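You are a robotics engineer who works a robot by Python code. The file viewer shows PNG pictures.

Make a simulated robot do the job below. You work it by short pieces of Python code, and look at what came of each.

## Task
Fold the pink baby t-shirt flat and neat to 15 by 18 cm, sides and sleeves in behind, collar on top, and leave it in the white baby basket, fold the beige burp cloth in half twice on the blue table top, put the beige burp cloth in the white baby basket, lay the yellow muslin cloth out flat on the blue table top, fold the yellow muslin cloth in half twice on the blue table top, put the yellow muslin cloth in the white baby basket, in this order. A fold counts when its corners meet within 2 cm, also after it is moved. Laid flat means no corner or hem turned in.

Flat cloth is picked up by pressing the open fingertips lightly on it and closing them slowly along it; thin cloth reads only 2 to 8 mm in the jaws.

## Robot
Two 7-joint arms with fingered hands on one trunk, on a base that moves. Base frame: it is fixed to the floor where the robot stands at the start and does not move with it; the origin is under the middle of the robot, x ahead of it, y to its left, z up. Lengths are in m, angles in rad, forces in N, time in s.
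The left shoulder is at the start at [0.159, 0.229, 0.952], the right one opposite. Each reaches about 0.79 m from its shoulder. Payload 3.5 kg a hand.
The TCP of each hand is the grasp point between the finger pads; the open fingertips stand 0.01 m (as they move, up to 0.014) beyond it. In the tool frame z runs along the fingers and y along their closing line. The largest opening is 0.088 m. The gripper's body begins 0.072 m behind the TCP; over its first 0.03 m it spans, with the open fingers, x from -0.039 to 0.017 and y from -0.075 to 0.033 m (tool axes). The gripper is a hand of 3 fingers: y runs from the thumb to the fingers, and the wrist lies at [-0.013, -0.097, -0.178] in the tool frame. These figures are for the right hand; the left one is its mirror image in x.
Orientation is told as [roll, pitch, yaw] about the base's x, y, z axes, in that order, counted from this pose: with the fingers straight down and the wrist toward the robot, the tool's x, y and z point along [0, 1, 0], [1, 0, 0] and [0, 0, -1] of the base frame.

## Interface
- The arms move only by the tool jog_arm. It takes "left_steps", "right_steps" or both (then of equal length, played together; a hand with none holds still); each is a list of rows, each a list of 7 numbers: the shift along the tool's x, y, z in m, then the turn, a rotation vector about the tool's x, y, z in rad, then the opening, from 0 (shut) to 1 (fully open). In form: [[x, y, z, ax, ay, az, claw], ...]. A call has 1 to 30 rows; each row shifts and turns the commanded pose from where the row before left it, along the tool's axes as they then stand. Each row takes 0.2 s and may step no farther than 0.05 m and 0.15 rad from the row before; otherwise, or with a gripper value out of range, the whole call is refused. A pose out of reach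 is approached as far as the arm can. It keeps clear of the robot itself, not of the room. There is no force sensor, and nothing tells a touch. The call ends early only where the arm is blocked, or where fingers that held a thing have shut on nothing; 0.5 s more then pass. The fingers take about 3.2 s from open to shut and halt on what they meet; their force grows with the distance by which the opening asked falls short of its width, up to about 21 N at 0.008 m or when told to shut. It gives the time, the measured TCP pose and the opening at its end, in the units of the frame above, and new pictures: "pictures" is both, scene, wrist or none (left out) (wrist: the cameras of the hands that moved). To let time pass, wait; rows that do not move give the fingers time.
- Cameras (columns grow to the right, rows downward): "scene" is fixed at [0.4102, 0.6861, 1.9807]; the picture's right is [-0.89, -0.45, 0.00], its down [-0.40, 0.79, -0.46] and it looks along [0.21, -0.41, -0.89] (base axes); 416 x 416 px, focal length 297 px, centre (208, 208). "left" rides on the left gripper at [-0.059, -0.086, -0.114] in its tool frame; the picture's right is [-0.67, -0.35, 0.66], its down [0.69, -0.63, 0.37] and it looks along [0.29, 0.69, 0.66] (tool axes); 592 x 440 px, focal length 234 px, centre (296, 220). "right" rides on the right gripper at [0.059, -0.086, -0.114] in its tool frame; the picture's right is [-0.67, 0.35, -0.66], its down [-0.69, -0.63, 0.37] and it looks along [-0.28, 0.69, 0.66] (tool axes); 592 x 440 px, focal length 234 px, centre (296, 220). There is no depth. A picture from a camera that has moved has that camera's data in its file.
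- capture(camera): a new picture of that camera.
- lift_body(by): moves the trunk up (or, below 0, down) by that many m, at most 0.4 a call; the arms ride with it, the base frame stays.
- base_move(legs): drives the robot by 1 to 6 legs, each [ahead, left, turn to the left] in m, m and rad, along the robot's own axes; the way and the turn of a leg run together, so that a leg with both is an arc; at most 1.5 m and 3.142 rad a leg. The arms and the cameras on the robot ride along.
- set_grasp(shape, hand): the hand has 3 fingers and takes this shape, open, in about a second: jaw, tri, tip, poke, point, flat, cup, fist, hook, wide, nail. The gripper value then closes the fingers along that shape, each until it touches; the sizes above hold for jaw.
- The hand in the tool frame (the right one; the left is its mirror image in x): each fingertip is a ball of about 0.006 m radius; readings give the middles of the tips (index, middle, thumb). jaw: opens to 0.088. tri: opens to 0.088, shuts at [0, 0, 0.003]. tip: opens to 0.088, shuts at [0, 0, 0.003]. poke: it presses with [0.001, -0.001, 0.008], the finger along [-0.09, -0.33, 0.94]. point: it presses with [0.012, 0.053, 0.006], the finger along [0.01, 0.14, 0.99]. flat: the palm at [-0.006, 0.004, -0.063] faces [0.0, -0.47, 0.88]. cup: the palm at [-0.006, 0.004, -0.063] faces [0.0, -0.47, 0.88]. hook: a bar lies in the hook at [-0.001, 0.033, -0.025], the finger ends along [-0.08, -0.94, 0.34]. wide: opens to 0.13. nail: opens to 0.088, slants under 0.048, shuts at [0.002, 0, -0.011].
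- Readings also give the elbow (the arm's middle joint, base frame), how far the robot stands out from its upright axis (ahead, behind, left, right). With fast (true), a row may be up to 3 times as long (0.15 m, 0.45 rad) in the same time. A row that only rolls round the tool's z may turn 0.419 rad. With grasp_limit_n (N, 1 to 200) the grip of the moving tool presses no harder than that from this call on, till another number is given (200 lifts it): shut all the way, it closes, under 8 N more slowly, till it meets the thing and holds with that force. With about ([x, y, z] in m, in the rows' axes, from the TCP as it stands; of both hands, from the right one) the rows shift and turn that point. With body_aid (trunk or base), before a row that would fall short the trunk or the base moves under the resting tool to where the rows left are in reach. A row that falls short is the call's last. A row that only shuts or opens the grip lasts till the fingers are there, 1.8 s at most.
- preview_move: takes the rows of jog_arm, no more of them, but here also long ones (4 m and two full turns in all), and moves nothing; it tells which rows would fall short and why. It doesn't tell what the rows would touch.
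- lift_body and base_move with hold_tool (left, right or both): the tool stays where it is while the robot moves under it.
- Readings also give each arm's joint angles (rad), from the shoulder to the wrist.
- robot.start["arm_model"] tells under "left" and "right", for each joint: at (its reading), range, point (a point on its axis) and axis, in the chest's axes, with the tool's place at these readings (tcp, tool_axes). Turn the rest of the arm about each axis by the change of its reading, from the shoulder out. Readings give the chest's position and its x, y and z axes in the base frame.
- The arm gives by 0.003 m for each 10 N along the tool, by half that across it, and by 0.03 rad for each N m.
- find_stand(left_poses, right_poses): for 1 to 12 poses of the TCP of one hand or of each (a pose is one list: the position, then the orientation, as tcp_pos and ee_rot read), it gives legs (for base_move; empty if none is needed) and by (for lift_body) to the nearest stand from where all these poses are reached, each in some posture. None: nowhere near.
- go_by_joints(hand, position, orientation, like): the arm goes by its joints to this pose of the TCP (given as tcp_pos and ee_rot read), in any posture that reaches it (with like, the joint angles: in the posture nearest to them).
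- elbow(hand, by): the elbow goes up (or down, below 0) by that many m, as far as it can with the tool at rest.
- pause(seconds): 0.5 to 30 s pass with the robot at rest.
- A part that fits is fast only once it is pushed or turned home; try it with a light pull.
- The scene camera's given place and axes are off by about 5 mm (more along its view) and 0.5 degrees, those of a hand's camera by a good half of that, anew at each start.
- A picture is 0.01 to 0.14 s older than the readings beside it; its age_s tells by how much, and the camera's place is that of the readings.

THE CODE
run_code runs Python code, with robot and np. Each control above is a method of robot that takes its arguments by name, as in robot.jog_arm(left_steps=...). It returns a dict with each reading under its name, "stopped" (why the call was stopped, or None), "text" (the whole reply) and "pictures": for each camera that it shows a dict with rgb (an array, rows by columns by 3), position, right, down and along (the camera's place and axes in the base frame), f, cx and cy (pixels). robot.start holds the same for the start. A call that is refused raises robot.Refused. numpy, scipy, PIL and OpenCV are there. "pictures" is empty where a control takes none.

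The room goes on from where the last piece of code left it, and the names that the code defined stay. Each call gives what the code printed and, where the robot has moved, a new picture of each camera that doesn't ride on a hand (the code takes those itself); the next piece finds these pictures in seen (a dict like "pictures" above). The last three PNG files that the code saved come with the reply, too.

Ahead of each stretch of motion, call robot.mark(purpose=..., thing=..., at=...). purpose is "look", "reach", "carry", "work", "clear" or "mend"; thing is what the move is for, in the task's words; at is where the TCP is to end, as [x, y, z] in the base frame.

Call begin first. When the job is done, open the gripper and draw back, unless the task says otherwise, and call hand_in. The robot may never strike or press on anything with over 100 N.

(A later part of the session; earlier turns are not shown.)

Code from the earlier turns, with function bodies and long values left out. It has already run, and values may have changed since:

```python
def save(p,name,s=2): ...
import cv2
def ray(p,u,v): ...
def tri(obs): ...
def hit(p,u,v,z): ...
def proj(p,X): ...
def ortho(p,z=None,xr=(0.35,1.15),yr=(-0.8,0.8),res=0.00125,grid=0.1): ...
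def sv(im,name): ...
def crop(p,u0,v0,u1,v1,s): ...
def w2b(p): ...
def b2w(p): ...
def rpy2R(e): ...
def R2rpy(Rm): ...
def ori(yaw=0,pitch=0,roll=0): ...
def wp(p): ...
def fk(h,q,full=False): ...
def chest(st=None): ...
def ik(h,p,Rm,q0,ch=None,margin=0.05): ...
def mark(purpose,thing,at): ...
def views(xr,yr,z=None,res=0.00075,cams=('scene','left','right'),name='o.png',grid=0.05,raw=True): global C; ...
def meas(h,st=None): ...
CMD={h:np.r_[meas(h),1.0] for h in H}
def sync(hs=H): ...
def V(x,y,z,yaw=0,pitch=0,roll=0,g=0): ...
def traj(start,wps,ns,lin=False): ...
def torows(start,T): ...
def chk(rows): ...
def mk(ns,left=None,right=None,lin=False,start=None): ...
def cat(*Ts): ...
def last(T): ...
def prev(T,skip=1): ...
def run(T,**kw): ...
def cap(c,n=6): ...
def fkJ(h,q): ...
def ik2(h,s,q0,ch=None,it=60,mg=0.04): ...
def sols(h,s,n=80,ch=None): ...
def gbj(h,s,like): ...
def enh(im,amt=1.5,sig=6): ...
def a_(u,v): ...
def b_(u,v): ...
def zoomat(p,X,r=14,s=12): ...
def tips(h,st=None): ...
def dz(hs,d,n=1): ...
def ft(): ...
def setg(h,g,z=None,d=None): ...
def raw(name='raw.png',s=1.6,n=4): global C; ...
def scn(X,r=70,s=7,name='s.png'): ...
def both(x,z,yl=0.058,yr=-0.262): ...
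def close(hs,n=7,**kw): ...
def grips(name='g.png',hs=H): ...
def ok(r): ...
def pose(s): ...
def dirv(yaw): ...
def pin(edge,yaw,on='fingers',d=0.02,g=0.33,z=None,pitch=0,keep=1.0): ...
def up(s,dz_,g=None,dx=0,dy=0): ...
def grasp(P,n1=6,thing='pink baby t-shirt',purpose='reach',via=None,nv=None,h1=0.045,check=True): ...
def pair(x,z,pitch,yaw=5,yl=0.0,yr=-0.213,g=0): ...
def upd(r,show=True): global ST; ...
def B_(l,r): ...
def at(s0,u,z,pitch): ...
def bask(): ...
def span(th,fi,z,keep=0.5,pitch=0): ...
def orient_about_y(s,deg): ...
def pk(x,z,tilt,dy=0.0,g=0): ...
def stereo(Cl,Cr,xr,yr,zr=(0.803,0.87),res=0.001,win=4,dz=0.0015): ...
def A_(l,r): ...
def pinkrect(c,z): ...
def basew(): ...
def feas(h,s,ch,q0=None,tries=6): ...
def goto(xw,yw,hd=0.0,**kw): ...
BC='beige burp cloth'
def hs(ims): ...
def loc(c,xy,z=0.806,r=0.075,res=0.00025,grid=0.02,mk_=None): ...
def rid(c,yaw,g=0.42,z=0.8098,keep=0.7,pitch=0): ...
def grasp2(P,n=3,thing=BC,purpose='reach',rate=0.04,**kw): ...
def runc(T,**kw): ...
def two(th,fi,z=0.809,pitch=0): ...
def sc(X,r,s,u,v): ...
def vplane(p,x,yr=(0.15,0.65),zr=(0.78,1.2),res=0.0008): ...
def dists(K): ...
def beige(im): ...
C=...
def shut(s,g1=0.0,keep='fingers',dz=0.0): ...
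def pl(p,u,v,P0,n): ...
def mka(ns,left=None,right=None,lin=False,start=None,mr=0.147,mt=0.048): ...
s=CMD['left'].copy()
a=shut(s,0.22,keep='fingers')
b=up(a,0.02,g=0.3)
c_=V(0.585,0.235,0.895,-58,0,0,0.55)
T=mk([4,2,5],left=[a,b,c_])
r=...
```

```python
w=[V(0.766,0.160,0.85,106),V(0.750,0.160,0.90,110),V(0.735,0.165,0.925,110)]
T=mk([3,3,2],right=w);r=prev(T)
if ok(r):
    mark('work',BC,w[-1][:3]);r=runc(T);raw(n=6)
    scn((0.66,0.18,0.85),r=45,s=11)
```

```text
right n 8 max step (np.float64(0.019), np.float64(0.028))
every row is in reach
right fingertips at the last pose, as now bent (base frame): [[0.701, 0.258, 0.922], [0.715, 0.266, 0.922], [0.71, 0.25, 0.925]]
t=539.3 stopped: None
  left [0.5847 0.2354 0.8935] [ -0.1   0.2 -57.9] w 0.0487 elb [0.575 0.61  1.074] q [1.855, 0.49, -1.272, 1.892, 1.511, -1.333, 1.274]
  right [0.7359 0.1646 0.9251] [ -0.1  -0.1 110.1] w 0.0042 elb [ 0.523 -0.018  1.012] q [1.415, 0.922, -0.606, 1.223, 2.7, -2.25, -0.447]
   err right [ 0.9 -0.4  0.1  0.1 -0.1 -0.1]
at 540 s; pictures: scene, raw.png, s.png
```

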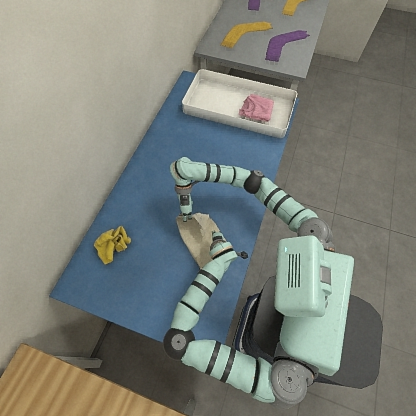

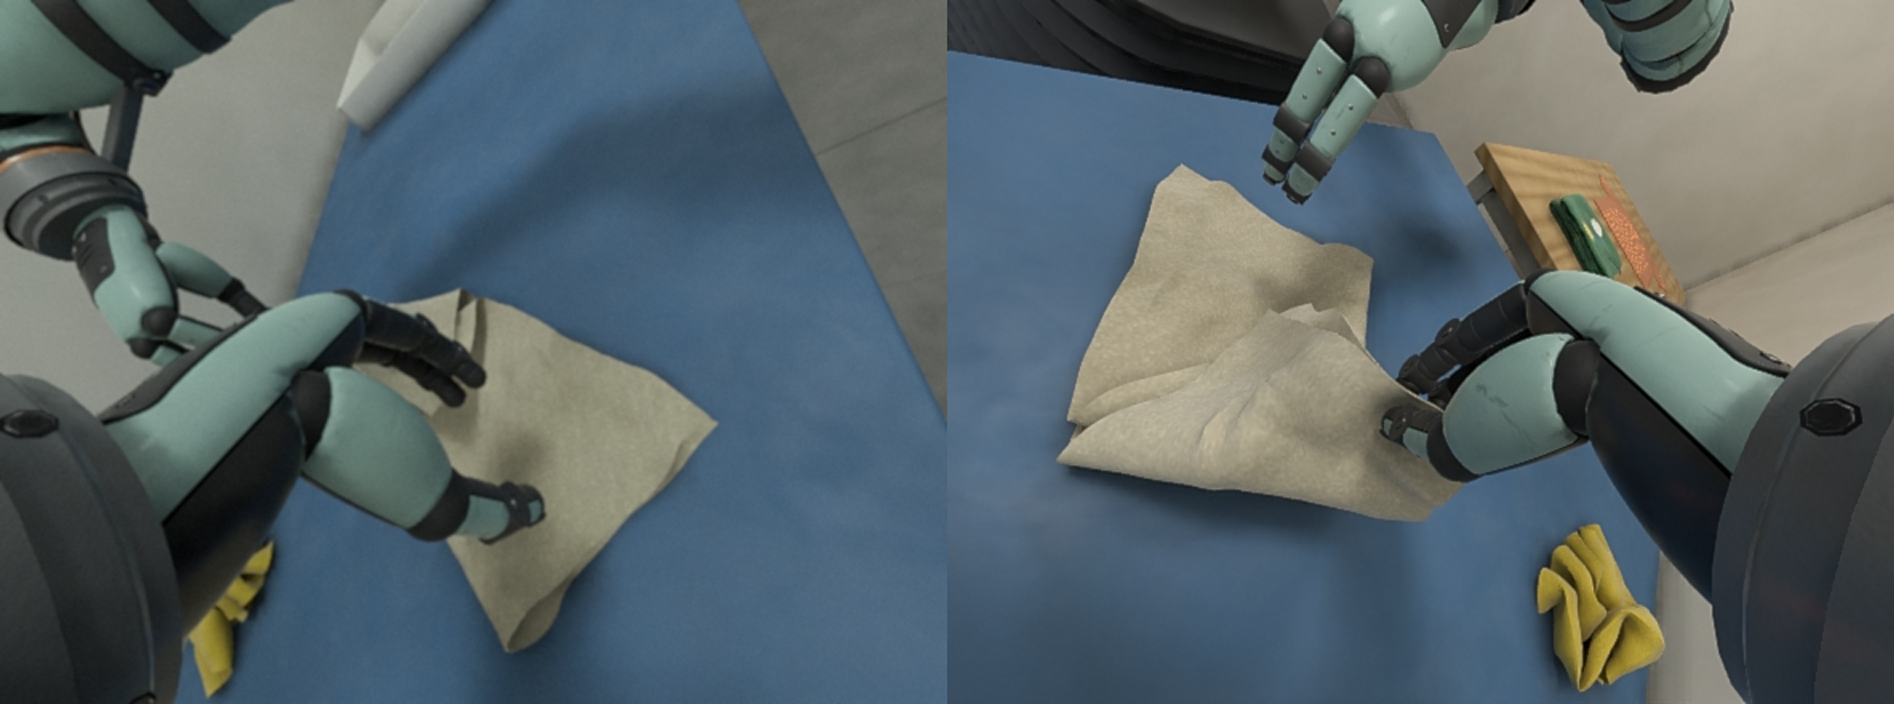

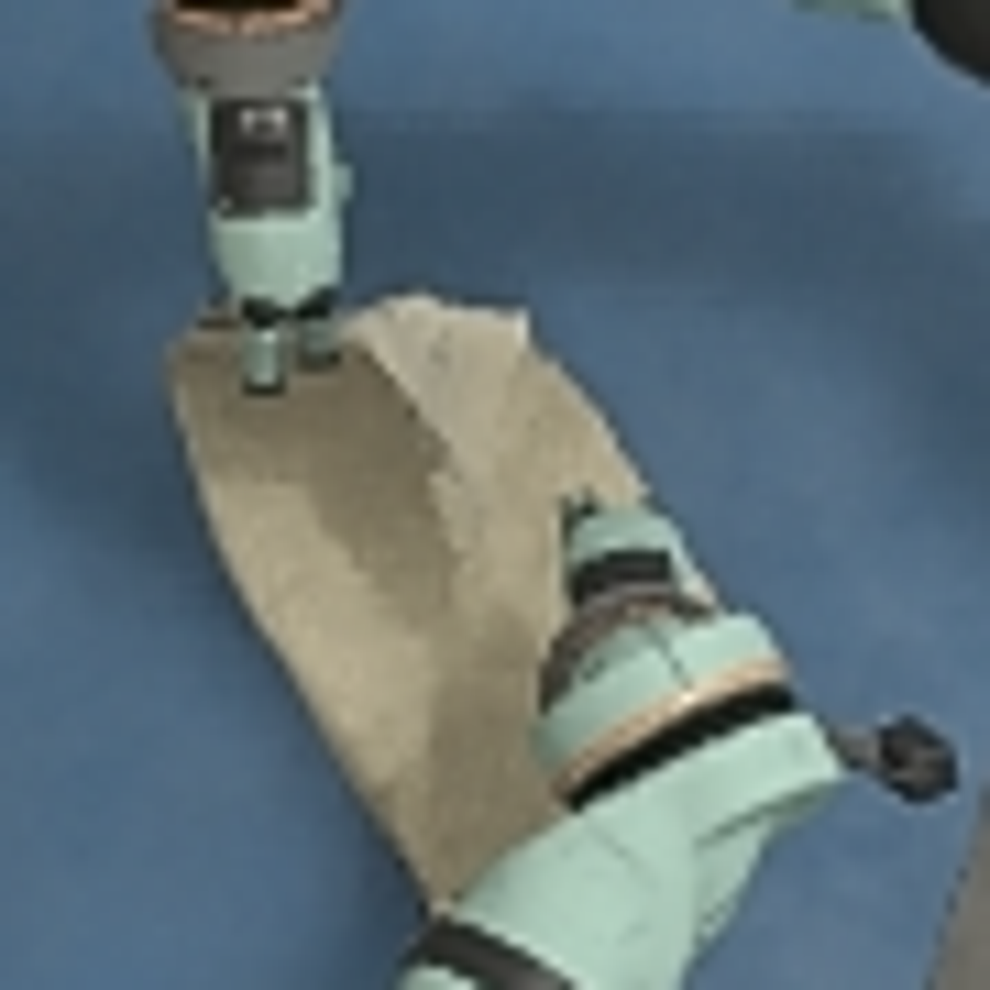

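```python
raw(n=8)
sv(np.hstack([enh(crop(C['left'],200,170,330,300,7)),enh(crop(C['right'],150,150,280,280,7))]),'c.png')
R_=C['right']
for nm,(u,v) in {'B':(1270,311),'D':(1310,303),'notch':(1337,309),'Bedge':(1340,335),'nearB':(1205,365)}.items():
    print(nm,[hit(R_,(u-947)/1.6,v/1.6,z).round(3).tolist() for z in (0.85,0.87,0.89,0.91)])
print([hit(*sc((0.66,0.18,0.85),45,11,465,560),z).round(3).tolist() for z in (0.85,0.87,0.89,0.91)])
print([hit(C['left'],430/1.6,416/1.6,z).round(3).tolist() for z in (0.85,0.87,0.89,0.91)])
```

```text
B [[0.652, 0.186, 0.85], [0.658, 0.173, 0.87], [0.665, 0.16, 0.89], [0.671, 0.147, 0.91]]
D [[0.655, 0.213, 0.85], [0.661, 0.197, 0.87], [0.667, 0.182, 0.89], [0.673, 0.166, 0.91]]
notch [[0.665, 0.23, 0.85], [0.669, 0.212, 0.87], [0.674, 0.195, 0.89], [0.679, 0.177, 0.91]]
Bedge [[0.681, 0.221, 0.85], [0.684, 0.204, 0.87], [0.687, 0.188, 0.89], [0.691, 0.171, 0.91]]
nearB [[0.668, 0.14, 0.85], [0.673, 0.132, 0.87], [0.677, 0.124, 0.89], [0.682, 0.116, 0.91]]
[[0.664, 0.209, 0.85], [0.661, 0.217, 0.87], [0.658, 0.224, 0.89], [0.655, 0.232, 0.91]]
[[0.67, 0.209, 0.85], [0.647, 0.218, 0.87], [0.625, 0.226, 0.89], [0.602, 0.234, 0.91]]
at 540 s; pictures: raw.png, c.png
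```

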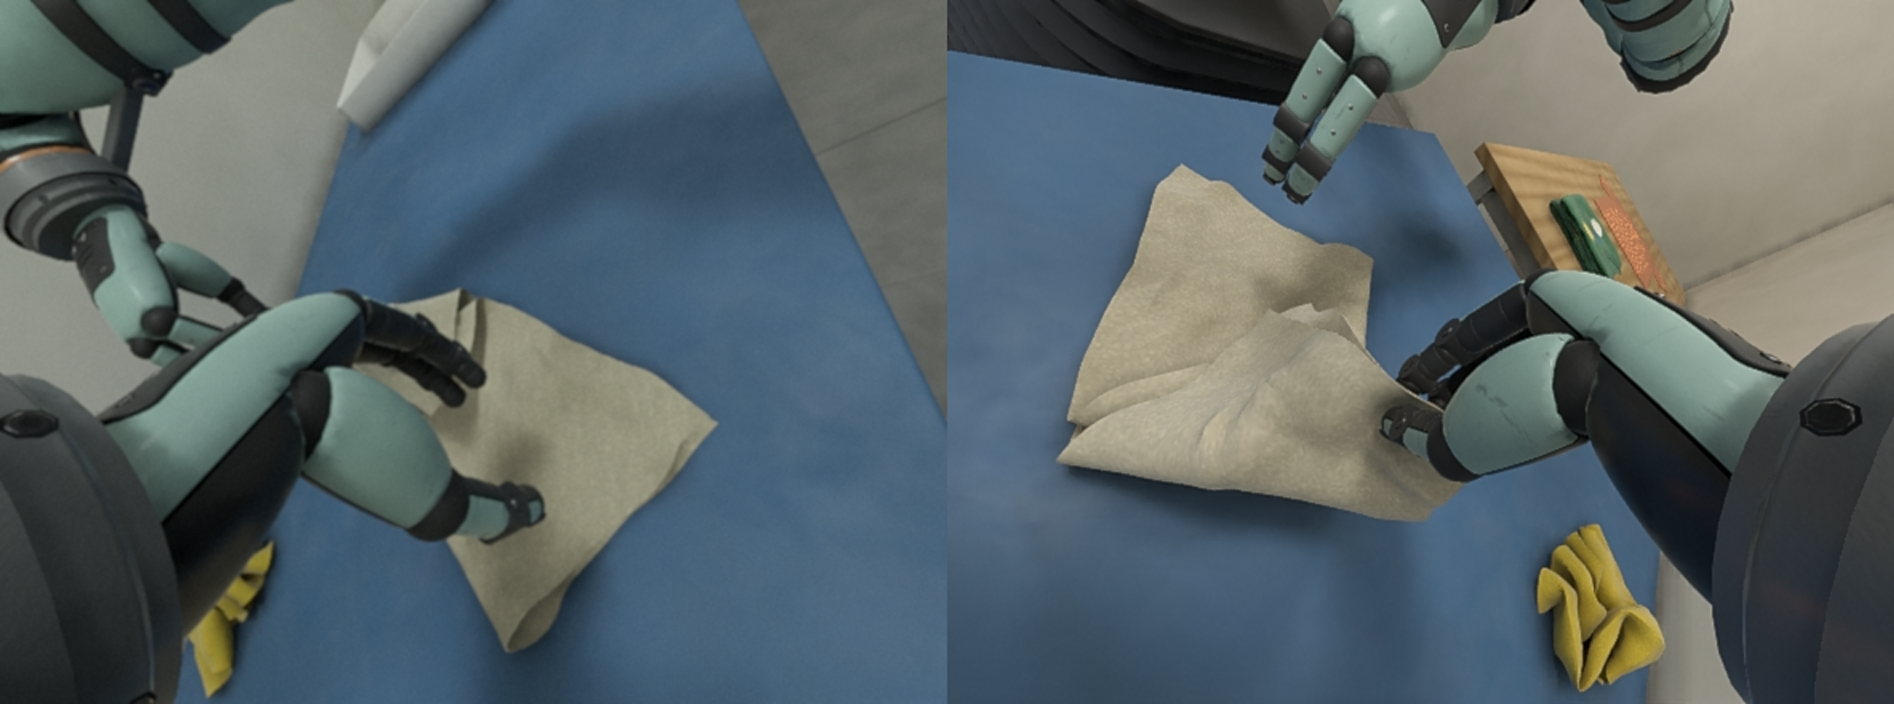

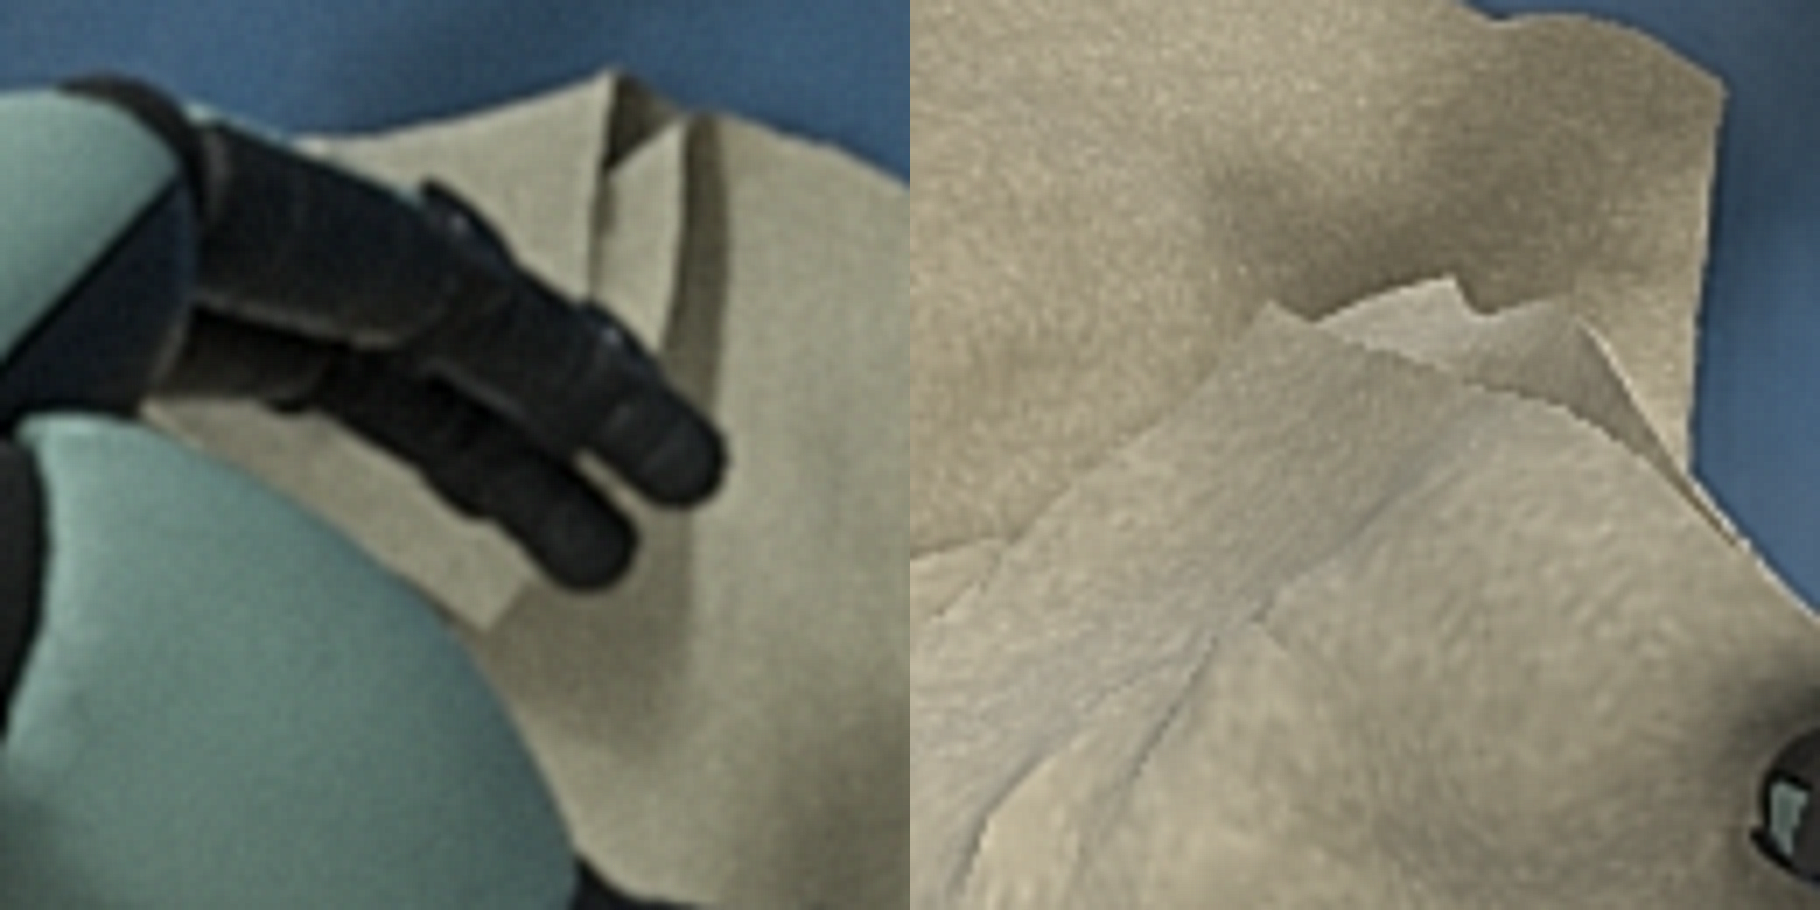

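```python
def byth(p,yaw,pitch=0,roll=0,g=0.5,which='thumb'):
    Rm=ori(yaw,pitch,roll);o=np.array([0,(-1 if which=='thumb' else 1)*(0.006+0.044*g),0.0025])
    return V(*(np.array(p)-Rm@o),yaw,pitch,roll,g)
w=[byth((0.655,0.262,0.855),-80,-25,0,0.95),byth((0.667,0.238,0.836),-88,-35,0,1.0),byth((0.669,0.190,0.842),-88,-35,0,1.0)]
print(np.array(w))
T=mka([5,3,3],left=w);r=prev(T)
if ok(r):
    mark('reach',BC,w[-1][:3]);r=runc(T);raw(n=6);print(tips('left'))
```

```text
[[  0.6623   0.2204   0.8775 -80.     -25.       0.       0.95  ]
 [  0.6684   0.1985   0.8667 -88.     -35.       0.       1.    ]
 [  0.6704   0.1505   0.8727 -88.     -35.       0.       1.    ]]
left n 12 max step (np.float64(0.021), np.float64(0.128))
every row is in reach
left fingertips at the last pose, as now bent (base frame): [[0.646, 0.204, 0.885], [0.66, 0.207, 0.886], [0.643, 0.255, 0.851]]
t=542.4 stopped: None
  left [0.6704 0.1501 0.8708] [ -0.1 -34.8 -88.1] w 0.0829 elb [0.552 0.592 0.937] q [1.431, 0.286, -0.995, 1.34, 1.859, -0.644, -0.452]
  right [0.7355 0.1651 0.9251] [  0.   -0.2 110.1] w 0.0042 elb [ 0.523 -0.019  1.012] q [1.415, 0.922, -0.606, 1.227, 2.702, -2.248, -0.443]
   err left [ 0.  -0.4 -1.9 -0.1  0.2 -0.1]
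[[0.667  0.1093 0.8972]
 [0.6811 0.1068 0.8956]
 [0.6679 0.1902 0.841 ]]
at 543 s; pictures: scene, raw.png
```

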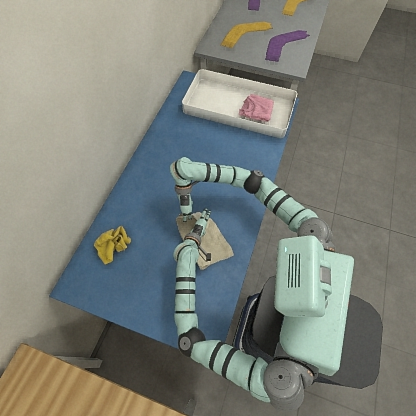

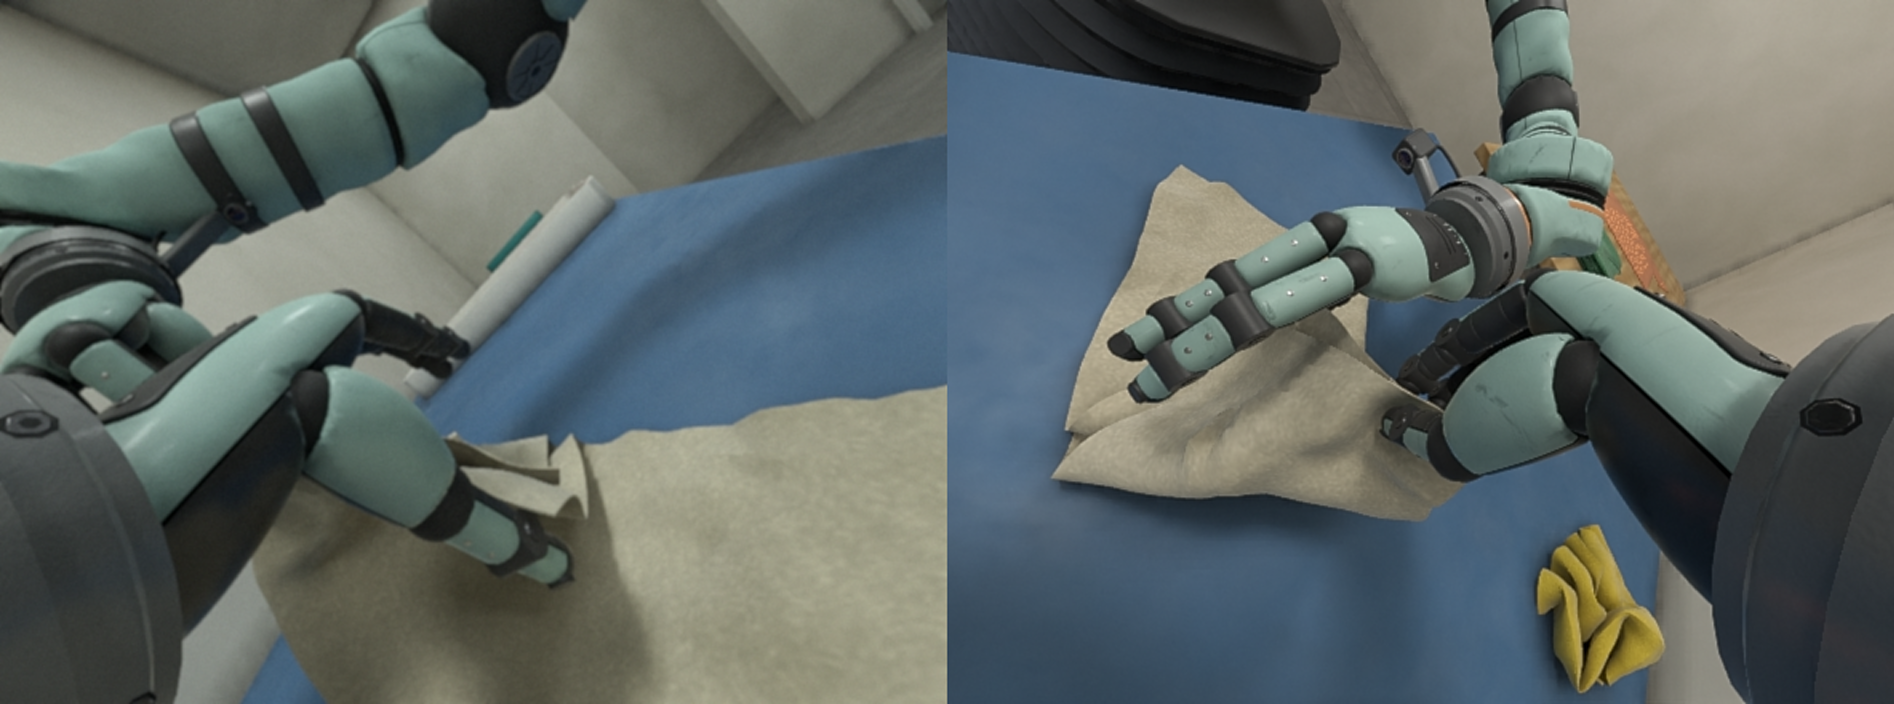

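```python
sv(enh(crop(C['left'],260,240,400,380,7),1.0,10),'c0.png')
w=[byth((0.664,0.172,0.866),-86,-35,0,0.9),byth((0.655,0.152,0.890),-80,-32,0,0.75)]
T=mka([3,3],left=w);r=prev(T)
if ok(r):
    mark('work',BC,w[-1][:3]);r=runc(T);raw(n=6);print(tips('left'))
    sv(enh(crop(C['left'],240,200,400,360,6),1.0,10),'c.png')
```

```text
left n 6 max step (np.float64(0.011), np.float64(0.053))
every row is in reach
left fingertips at the last pose, as now bent (base frame): [[0.648, 0.159, 0.936], [0.662, 0.161, 0.935], [0.628, 0.241, 0.884]]
t=544.4 stopped: None
  left [0.6618 0.1207 0.9118] [ -0.  -31.8 -80.2] w 0.0714 elb [0.568 0.576 1.   ] q [1.653, 0.307, -1.168, 1.415, 1.442, -0.511, 0.183]
  right [0.7355 0.1652 0.9251] [  0.   -0.2 110.1] w 0.0042 elb [ 0.523 -0.018  1.012] q [1.414, 0.92, -0.606, 1.225, 2.702, -2.248, -0.445]
   err left [ 1.3 -0.  -1.  -0.2  0.2 -0. ]
[[0.6636 0.0838 0.9282]
 [0.676  0.0879 0.9292]
 [0.6565 0.1514 0.8883]]
at 545 s; pictures: scene, c0.png, raw.png, c.png
```

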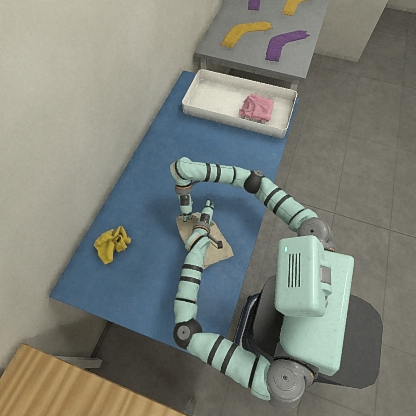

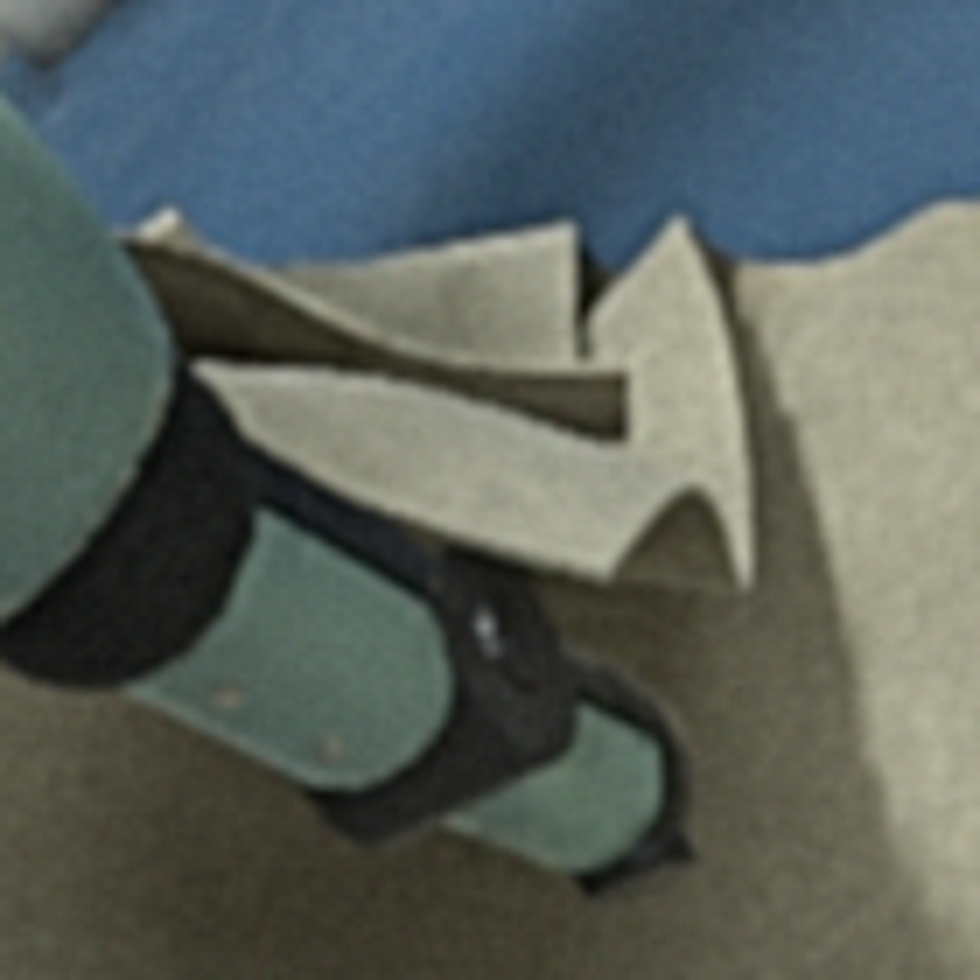

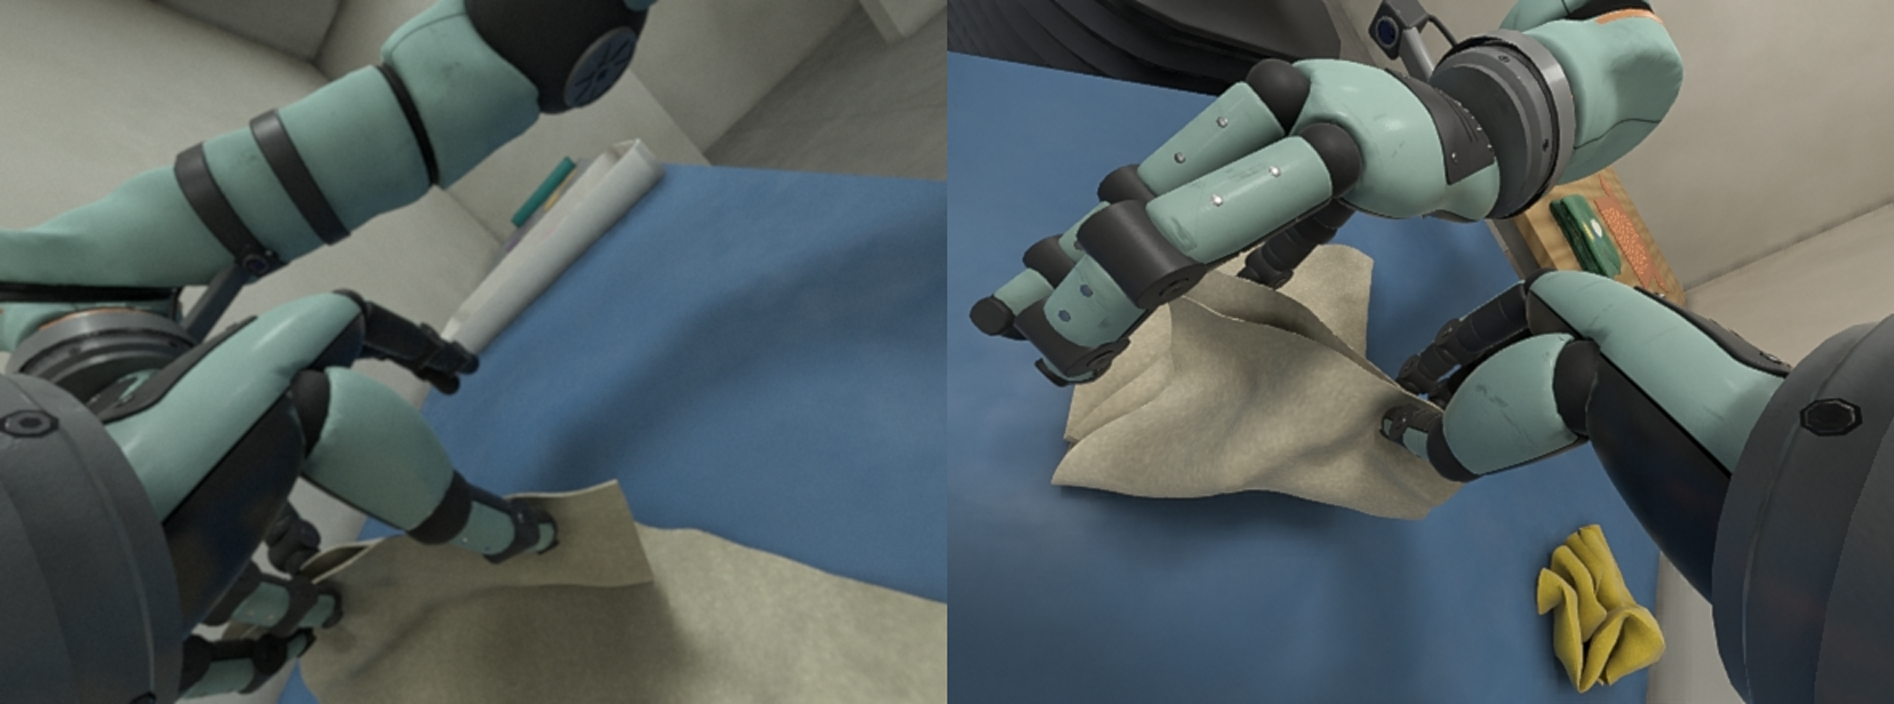

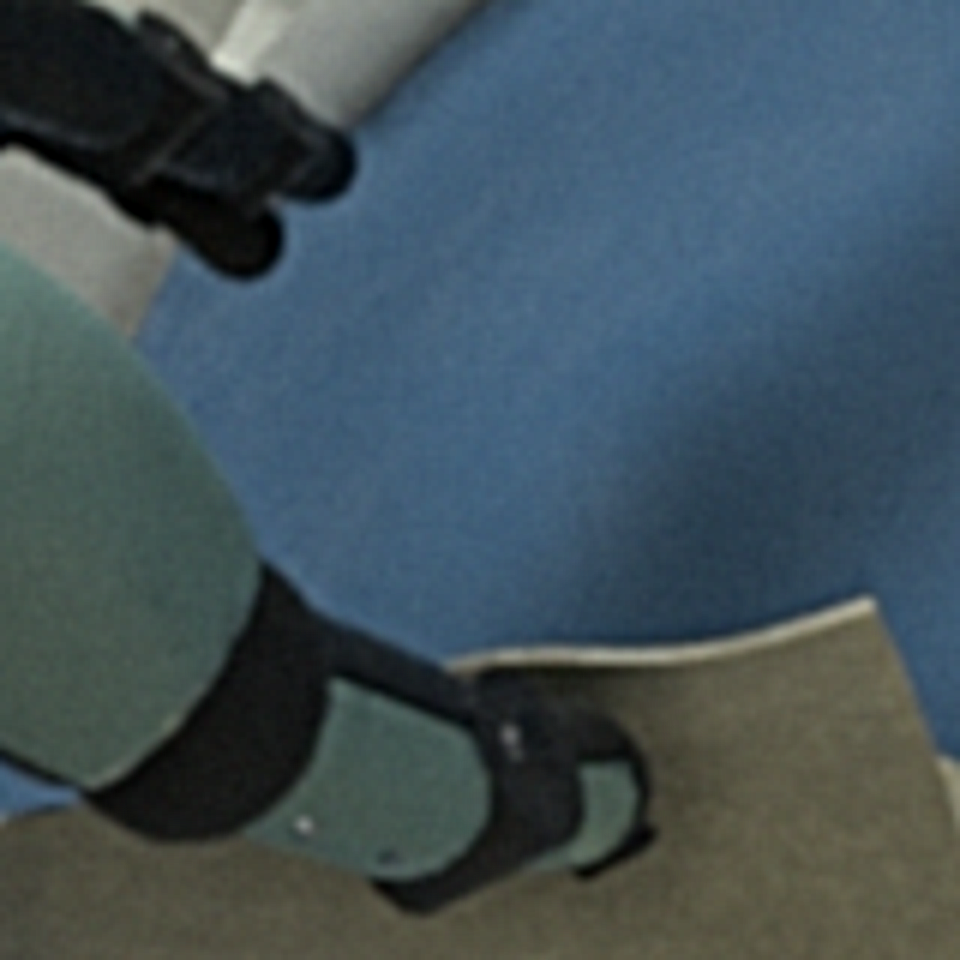

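```python
R_=C['right'];L_=C['left']
sv(enh(crop(R_,100,130,320,290,6),1.0,10),'c.png')
def epi(p,u,v,q,im,o,s,col):
    d=ray(p,u,v)
    for t in np.arange(0.08,0.25,0.01):
        X=p['position']+d*t;a=(proj(q,X)-o)*s
        cv2.circle(im,tuple(a.astype(int)),3,col,-1);cv2.putText(im,'%.3f'%X[2],tuple(a.astype(int)+[4,0]),0,0.4,col,1)
im=enh(crop(R_,100,130,320,290,6),1.0,10)
epi(L_,616/1.6,480/1.6,R_,im,np.array([100,130]),6,(255,0,0))
epi(L_,653/1.6,582/1.6,R_,im,np.array([100,130]),6,(0,0,255))
sv(im,'c.png')
for z in (0.88,0.89,0.9,0.91):print(z,hit(L_,616/1.6,480/1.6,z),hit(R_,(1170-947)/1.6,298/1.6,z))
```

```text
0.88 [0.63   0.1471 0.88  ] [0.6435 0.13   0.88  ]
0.89 [0.6242 0.1583 0.89  ] [0.6477 0.1259 0.89  ]
0.9 [0.6184 0.1695 0.9   ] [0.6519 0.1218 0.9   ]
0.91 [0.6126 0.1807 0.91  ] [0.6561 0.1177 0.91  ]
at 545 s; pictures: c.png
```

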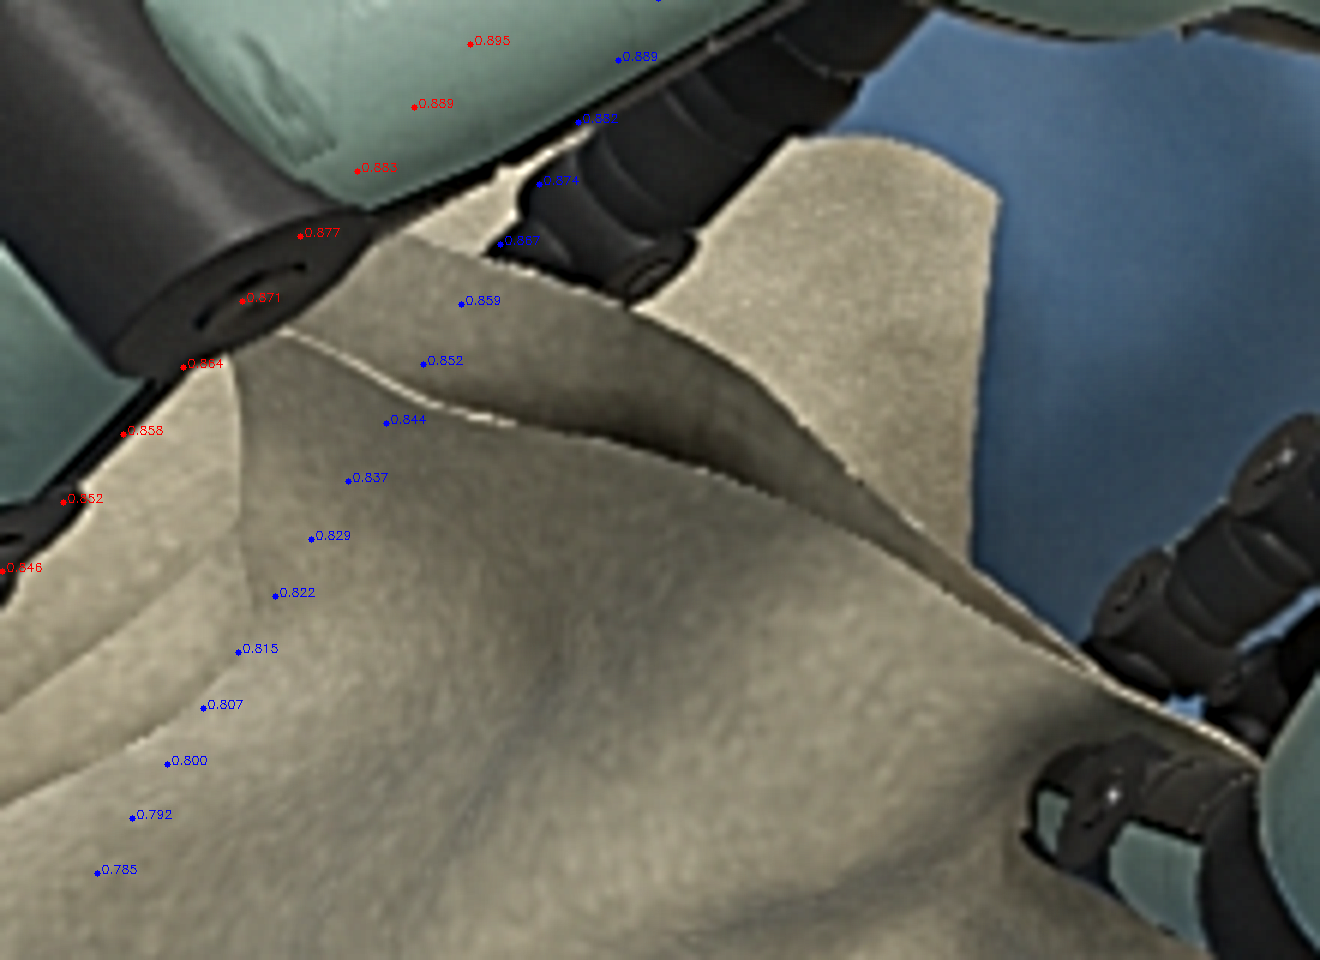

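```python
w=[byth((0.664,0.133,0.897),-72,-22,0,0.68),byth((0.678,0.108,0.898),-64,-10,0,0.6)]
wr=[V(0.745,0.155,0.926,110),V(0.757,0.143,0.925,110)]
T=mka([3,3],left=w,right=wr);r=prev(T)
if ok(r):
    mark('work',BC,w[-1][:3]);r=runc(T);raw(n=6);print(tips('left'))
    sv(enh(crop(C['left'],240,200,400,360,6),1.0,10),'c.png')
```

```text
left n 6 max step (np.float64(0.012), np.float64(0.104))
right n 6 max step (np.float64(0.007), np.float64(0.0))
every row is in reach
left fingertips at the last pose, as now bent (base frame): [[0.695, 0.128, 0.907], [0.705, 0.137, 0.909], [0.656, 0.197, 0.895]]
right fingertips at the last pose, as now bent (base frame): [[0.726, 0.238, 0.922], [0.74, 0.247, 0.922], [0.734, 0.231, 0.925]]
t=546.6 stopped: None
  left [0.6923 0.0792 0.9044] [  0.1 -10.  -64.2] w 0.0531 elb [0.541 0.468 1.058] q [1.936, 0.009, -1.225, 0.916, 1.585, -0.93, 0.51]
  right [0.7581 0.1433 0.925 ] [  0.   -0.2 110.1] w 0.0042 elb [ 0.531 -0.007  1.023] q [1.473, 0.894, -0.63, 1.04, 2.73, -2.335, -0.511]
   err left [ 0.5 -0.5 -1.7 -0.2  0.   0.1]
   err right [ 1.1  0.3  0.   0.1 -0.2  0. ]
[[0.7022 0.0461 0.9069]
 [0.715  0.0535 0.9069]
 [0.6783 0.1071 0.896 ]]
at 547 s; pictures: scene, raw.png, c.png
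```

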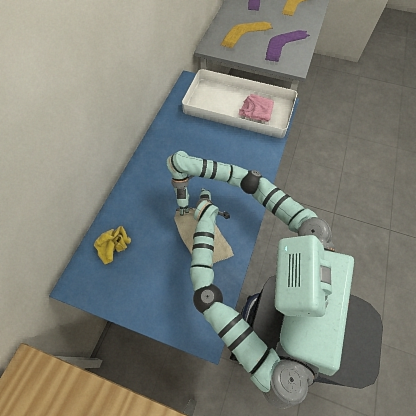

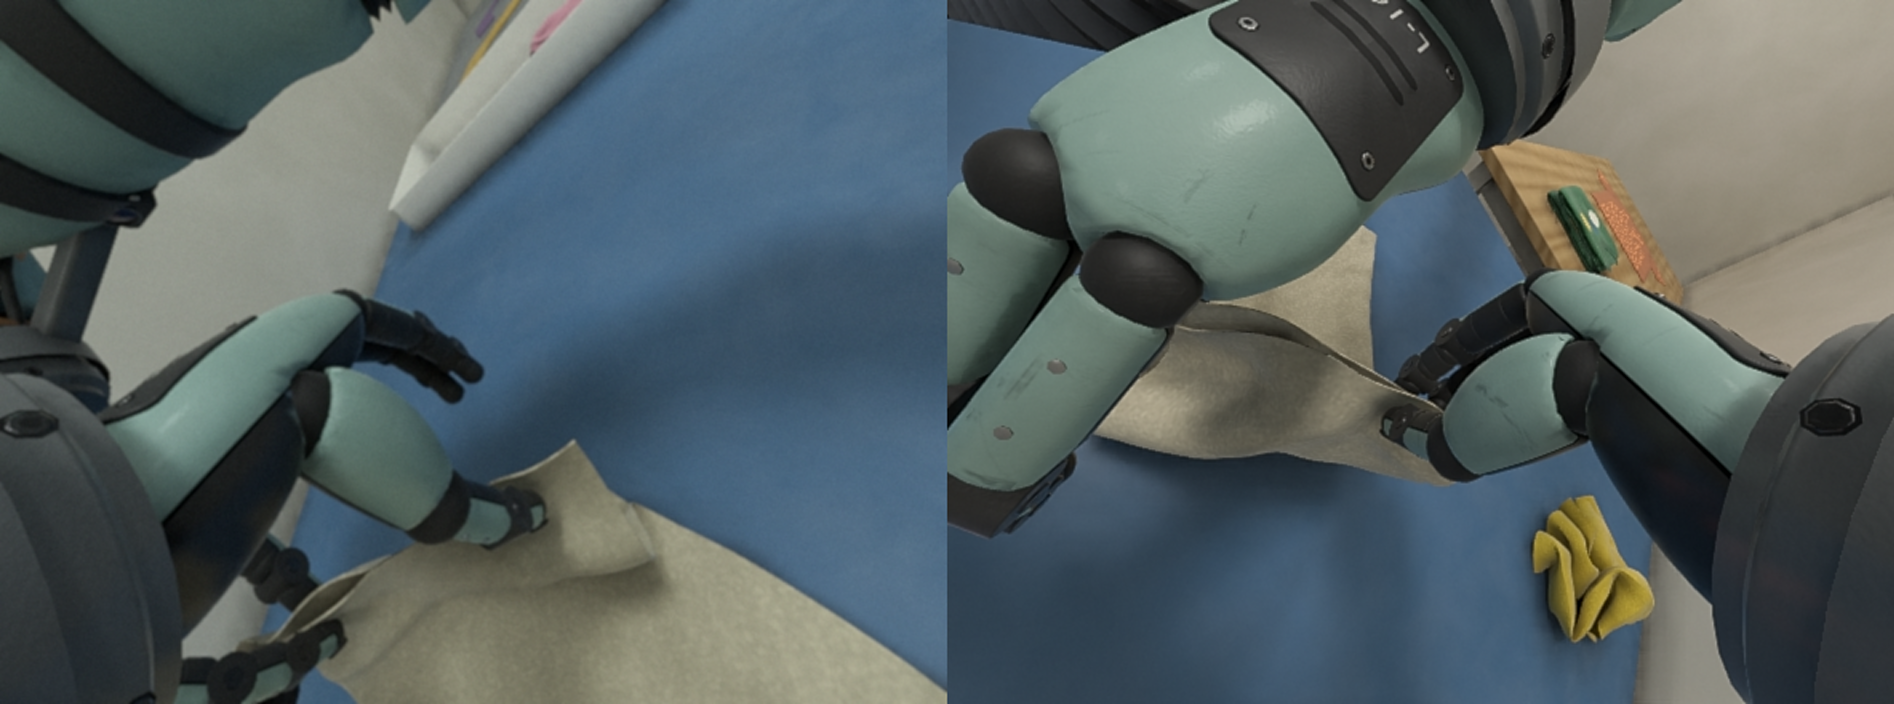

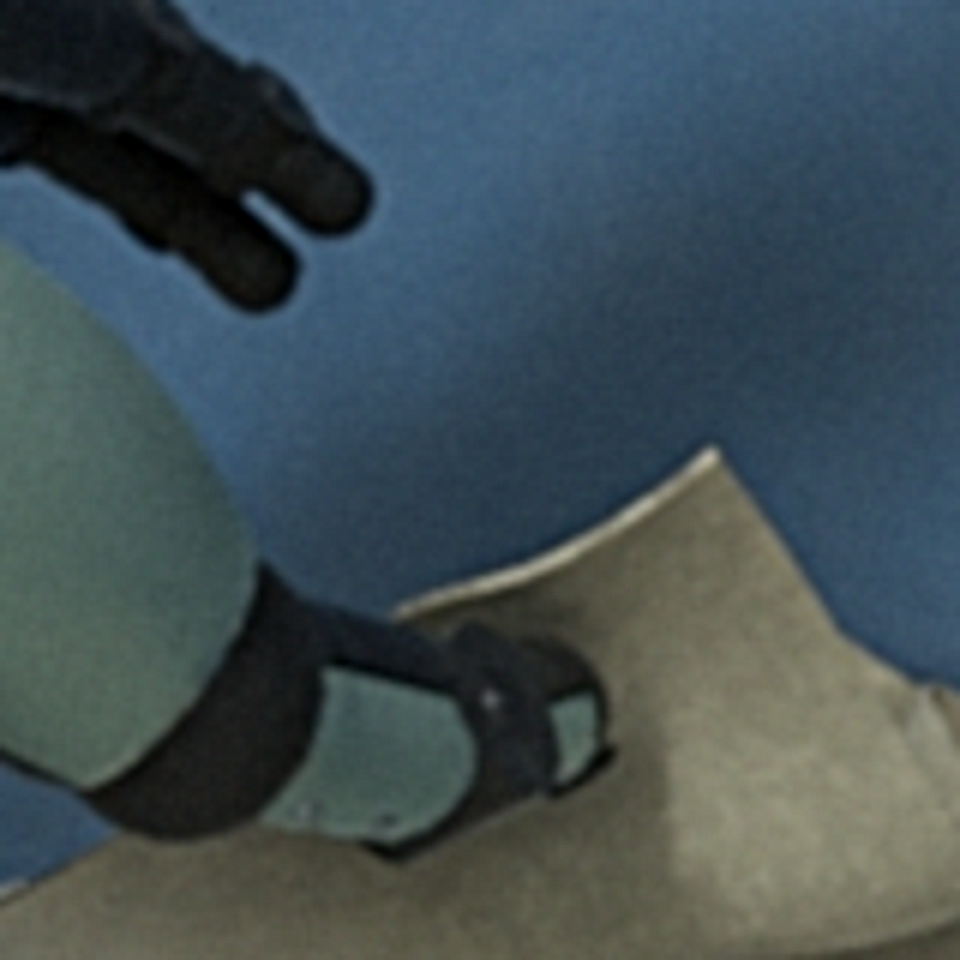

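```python
w=[byth((0.668,0.112,0.922),-60,-6,0,0.55)]
wr=[V(0.750,0.160,0.958,110)]
T=mka([4],left=w,right=wr);r=prev(T)
if ok(r):
    mark('work',BC,w[-1][:3]);r=runc(T);raw(n=6);print(tips('left'))
    sv(enh(crop(C['left'],260,200,440,380,5),1.0,10),'c.png')
    scn((0.69,0.12,0.9),r=35,s=14)
```

```text
left n 4 max step (np.float64(0.008), np.float64(0.034))
right n 4 max step (np.float64(0.013), np.float64(0.0))
every row is in reach
left fingertips at the last pose, as now bent (base frame): [[0.683, 0.14, 0.927], [0.694, 0.148, 0.927], [0.648, 0.195, 0.92]]
right fingertips at the last pose, as now bent (base frame): [[0.717, 0.254, 0.955], [0.731, 0.263, 0.955], [0.725, 0.247, 0.958]]
t=548.9 stopped: None
  left [0.683  0.0858 0.9257] [  0.1  -6.  -60. ] w 0.0485 elb [0.538 0.464 1.08 ] q [2.007, 0.017, -1.229, 0.937, 1.635, -1.063, 0.661]
  right [0.7501 0.1606 0.9585] [  0.   -0.2 110.1] w 0.0042 elb [ 0.533 -0.006  1.041] q [1.536, 0.911, -0.661, 1.091, 2.789, -2.334, -0.424]
   err left [ 0.1 -0.4 -1.9 -0.  -0.   0.1]
   err right [ 0.1  0.6  0.5  0.1 -0.2  0. ]
[[0.6928 0.0577 0.9255]
 [0.7061 0.0633 0.9248]
 [0.6672 0.112  0.9202]]
at 549 s; pictures: scene, raw.png, c.png, s.png
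```

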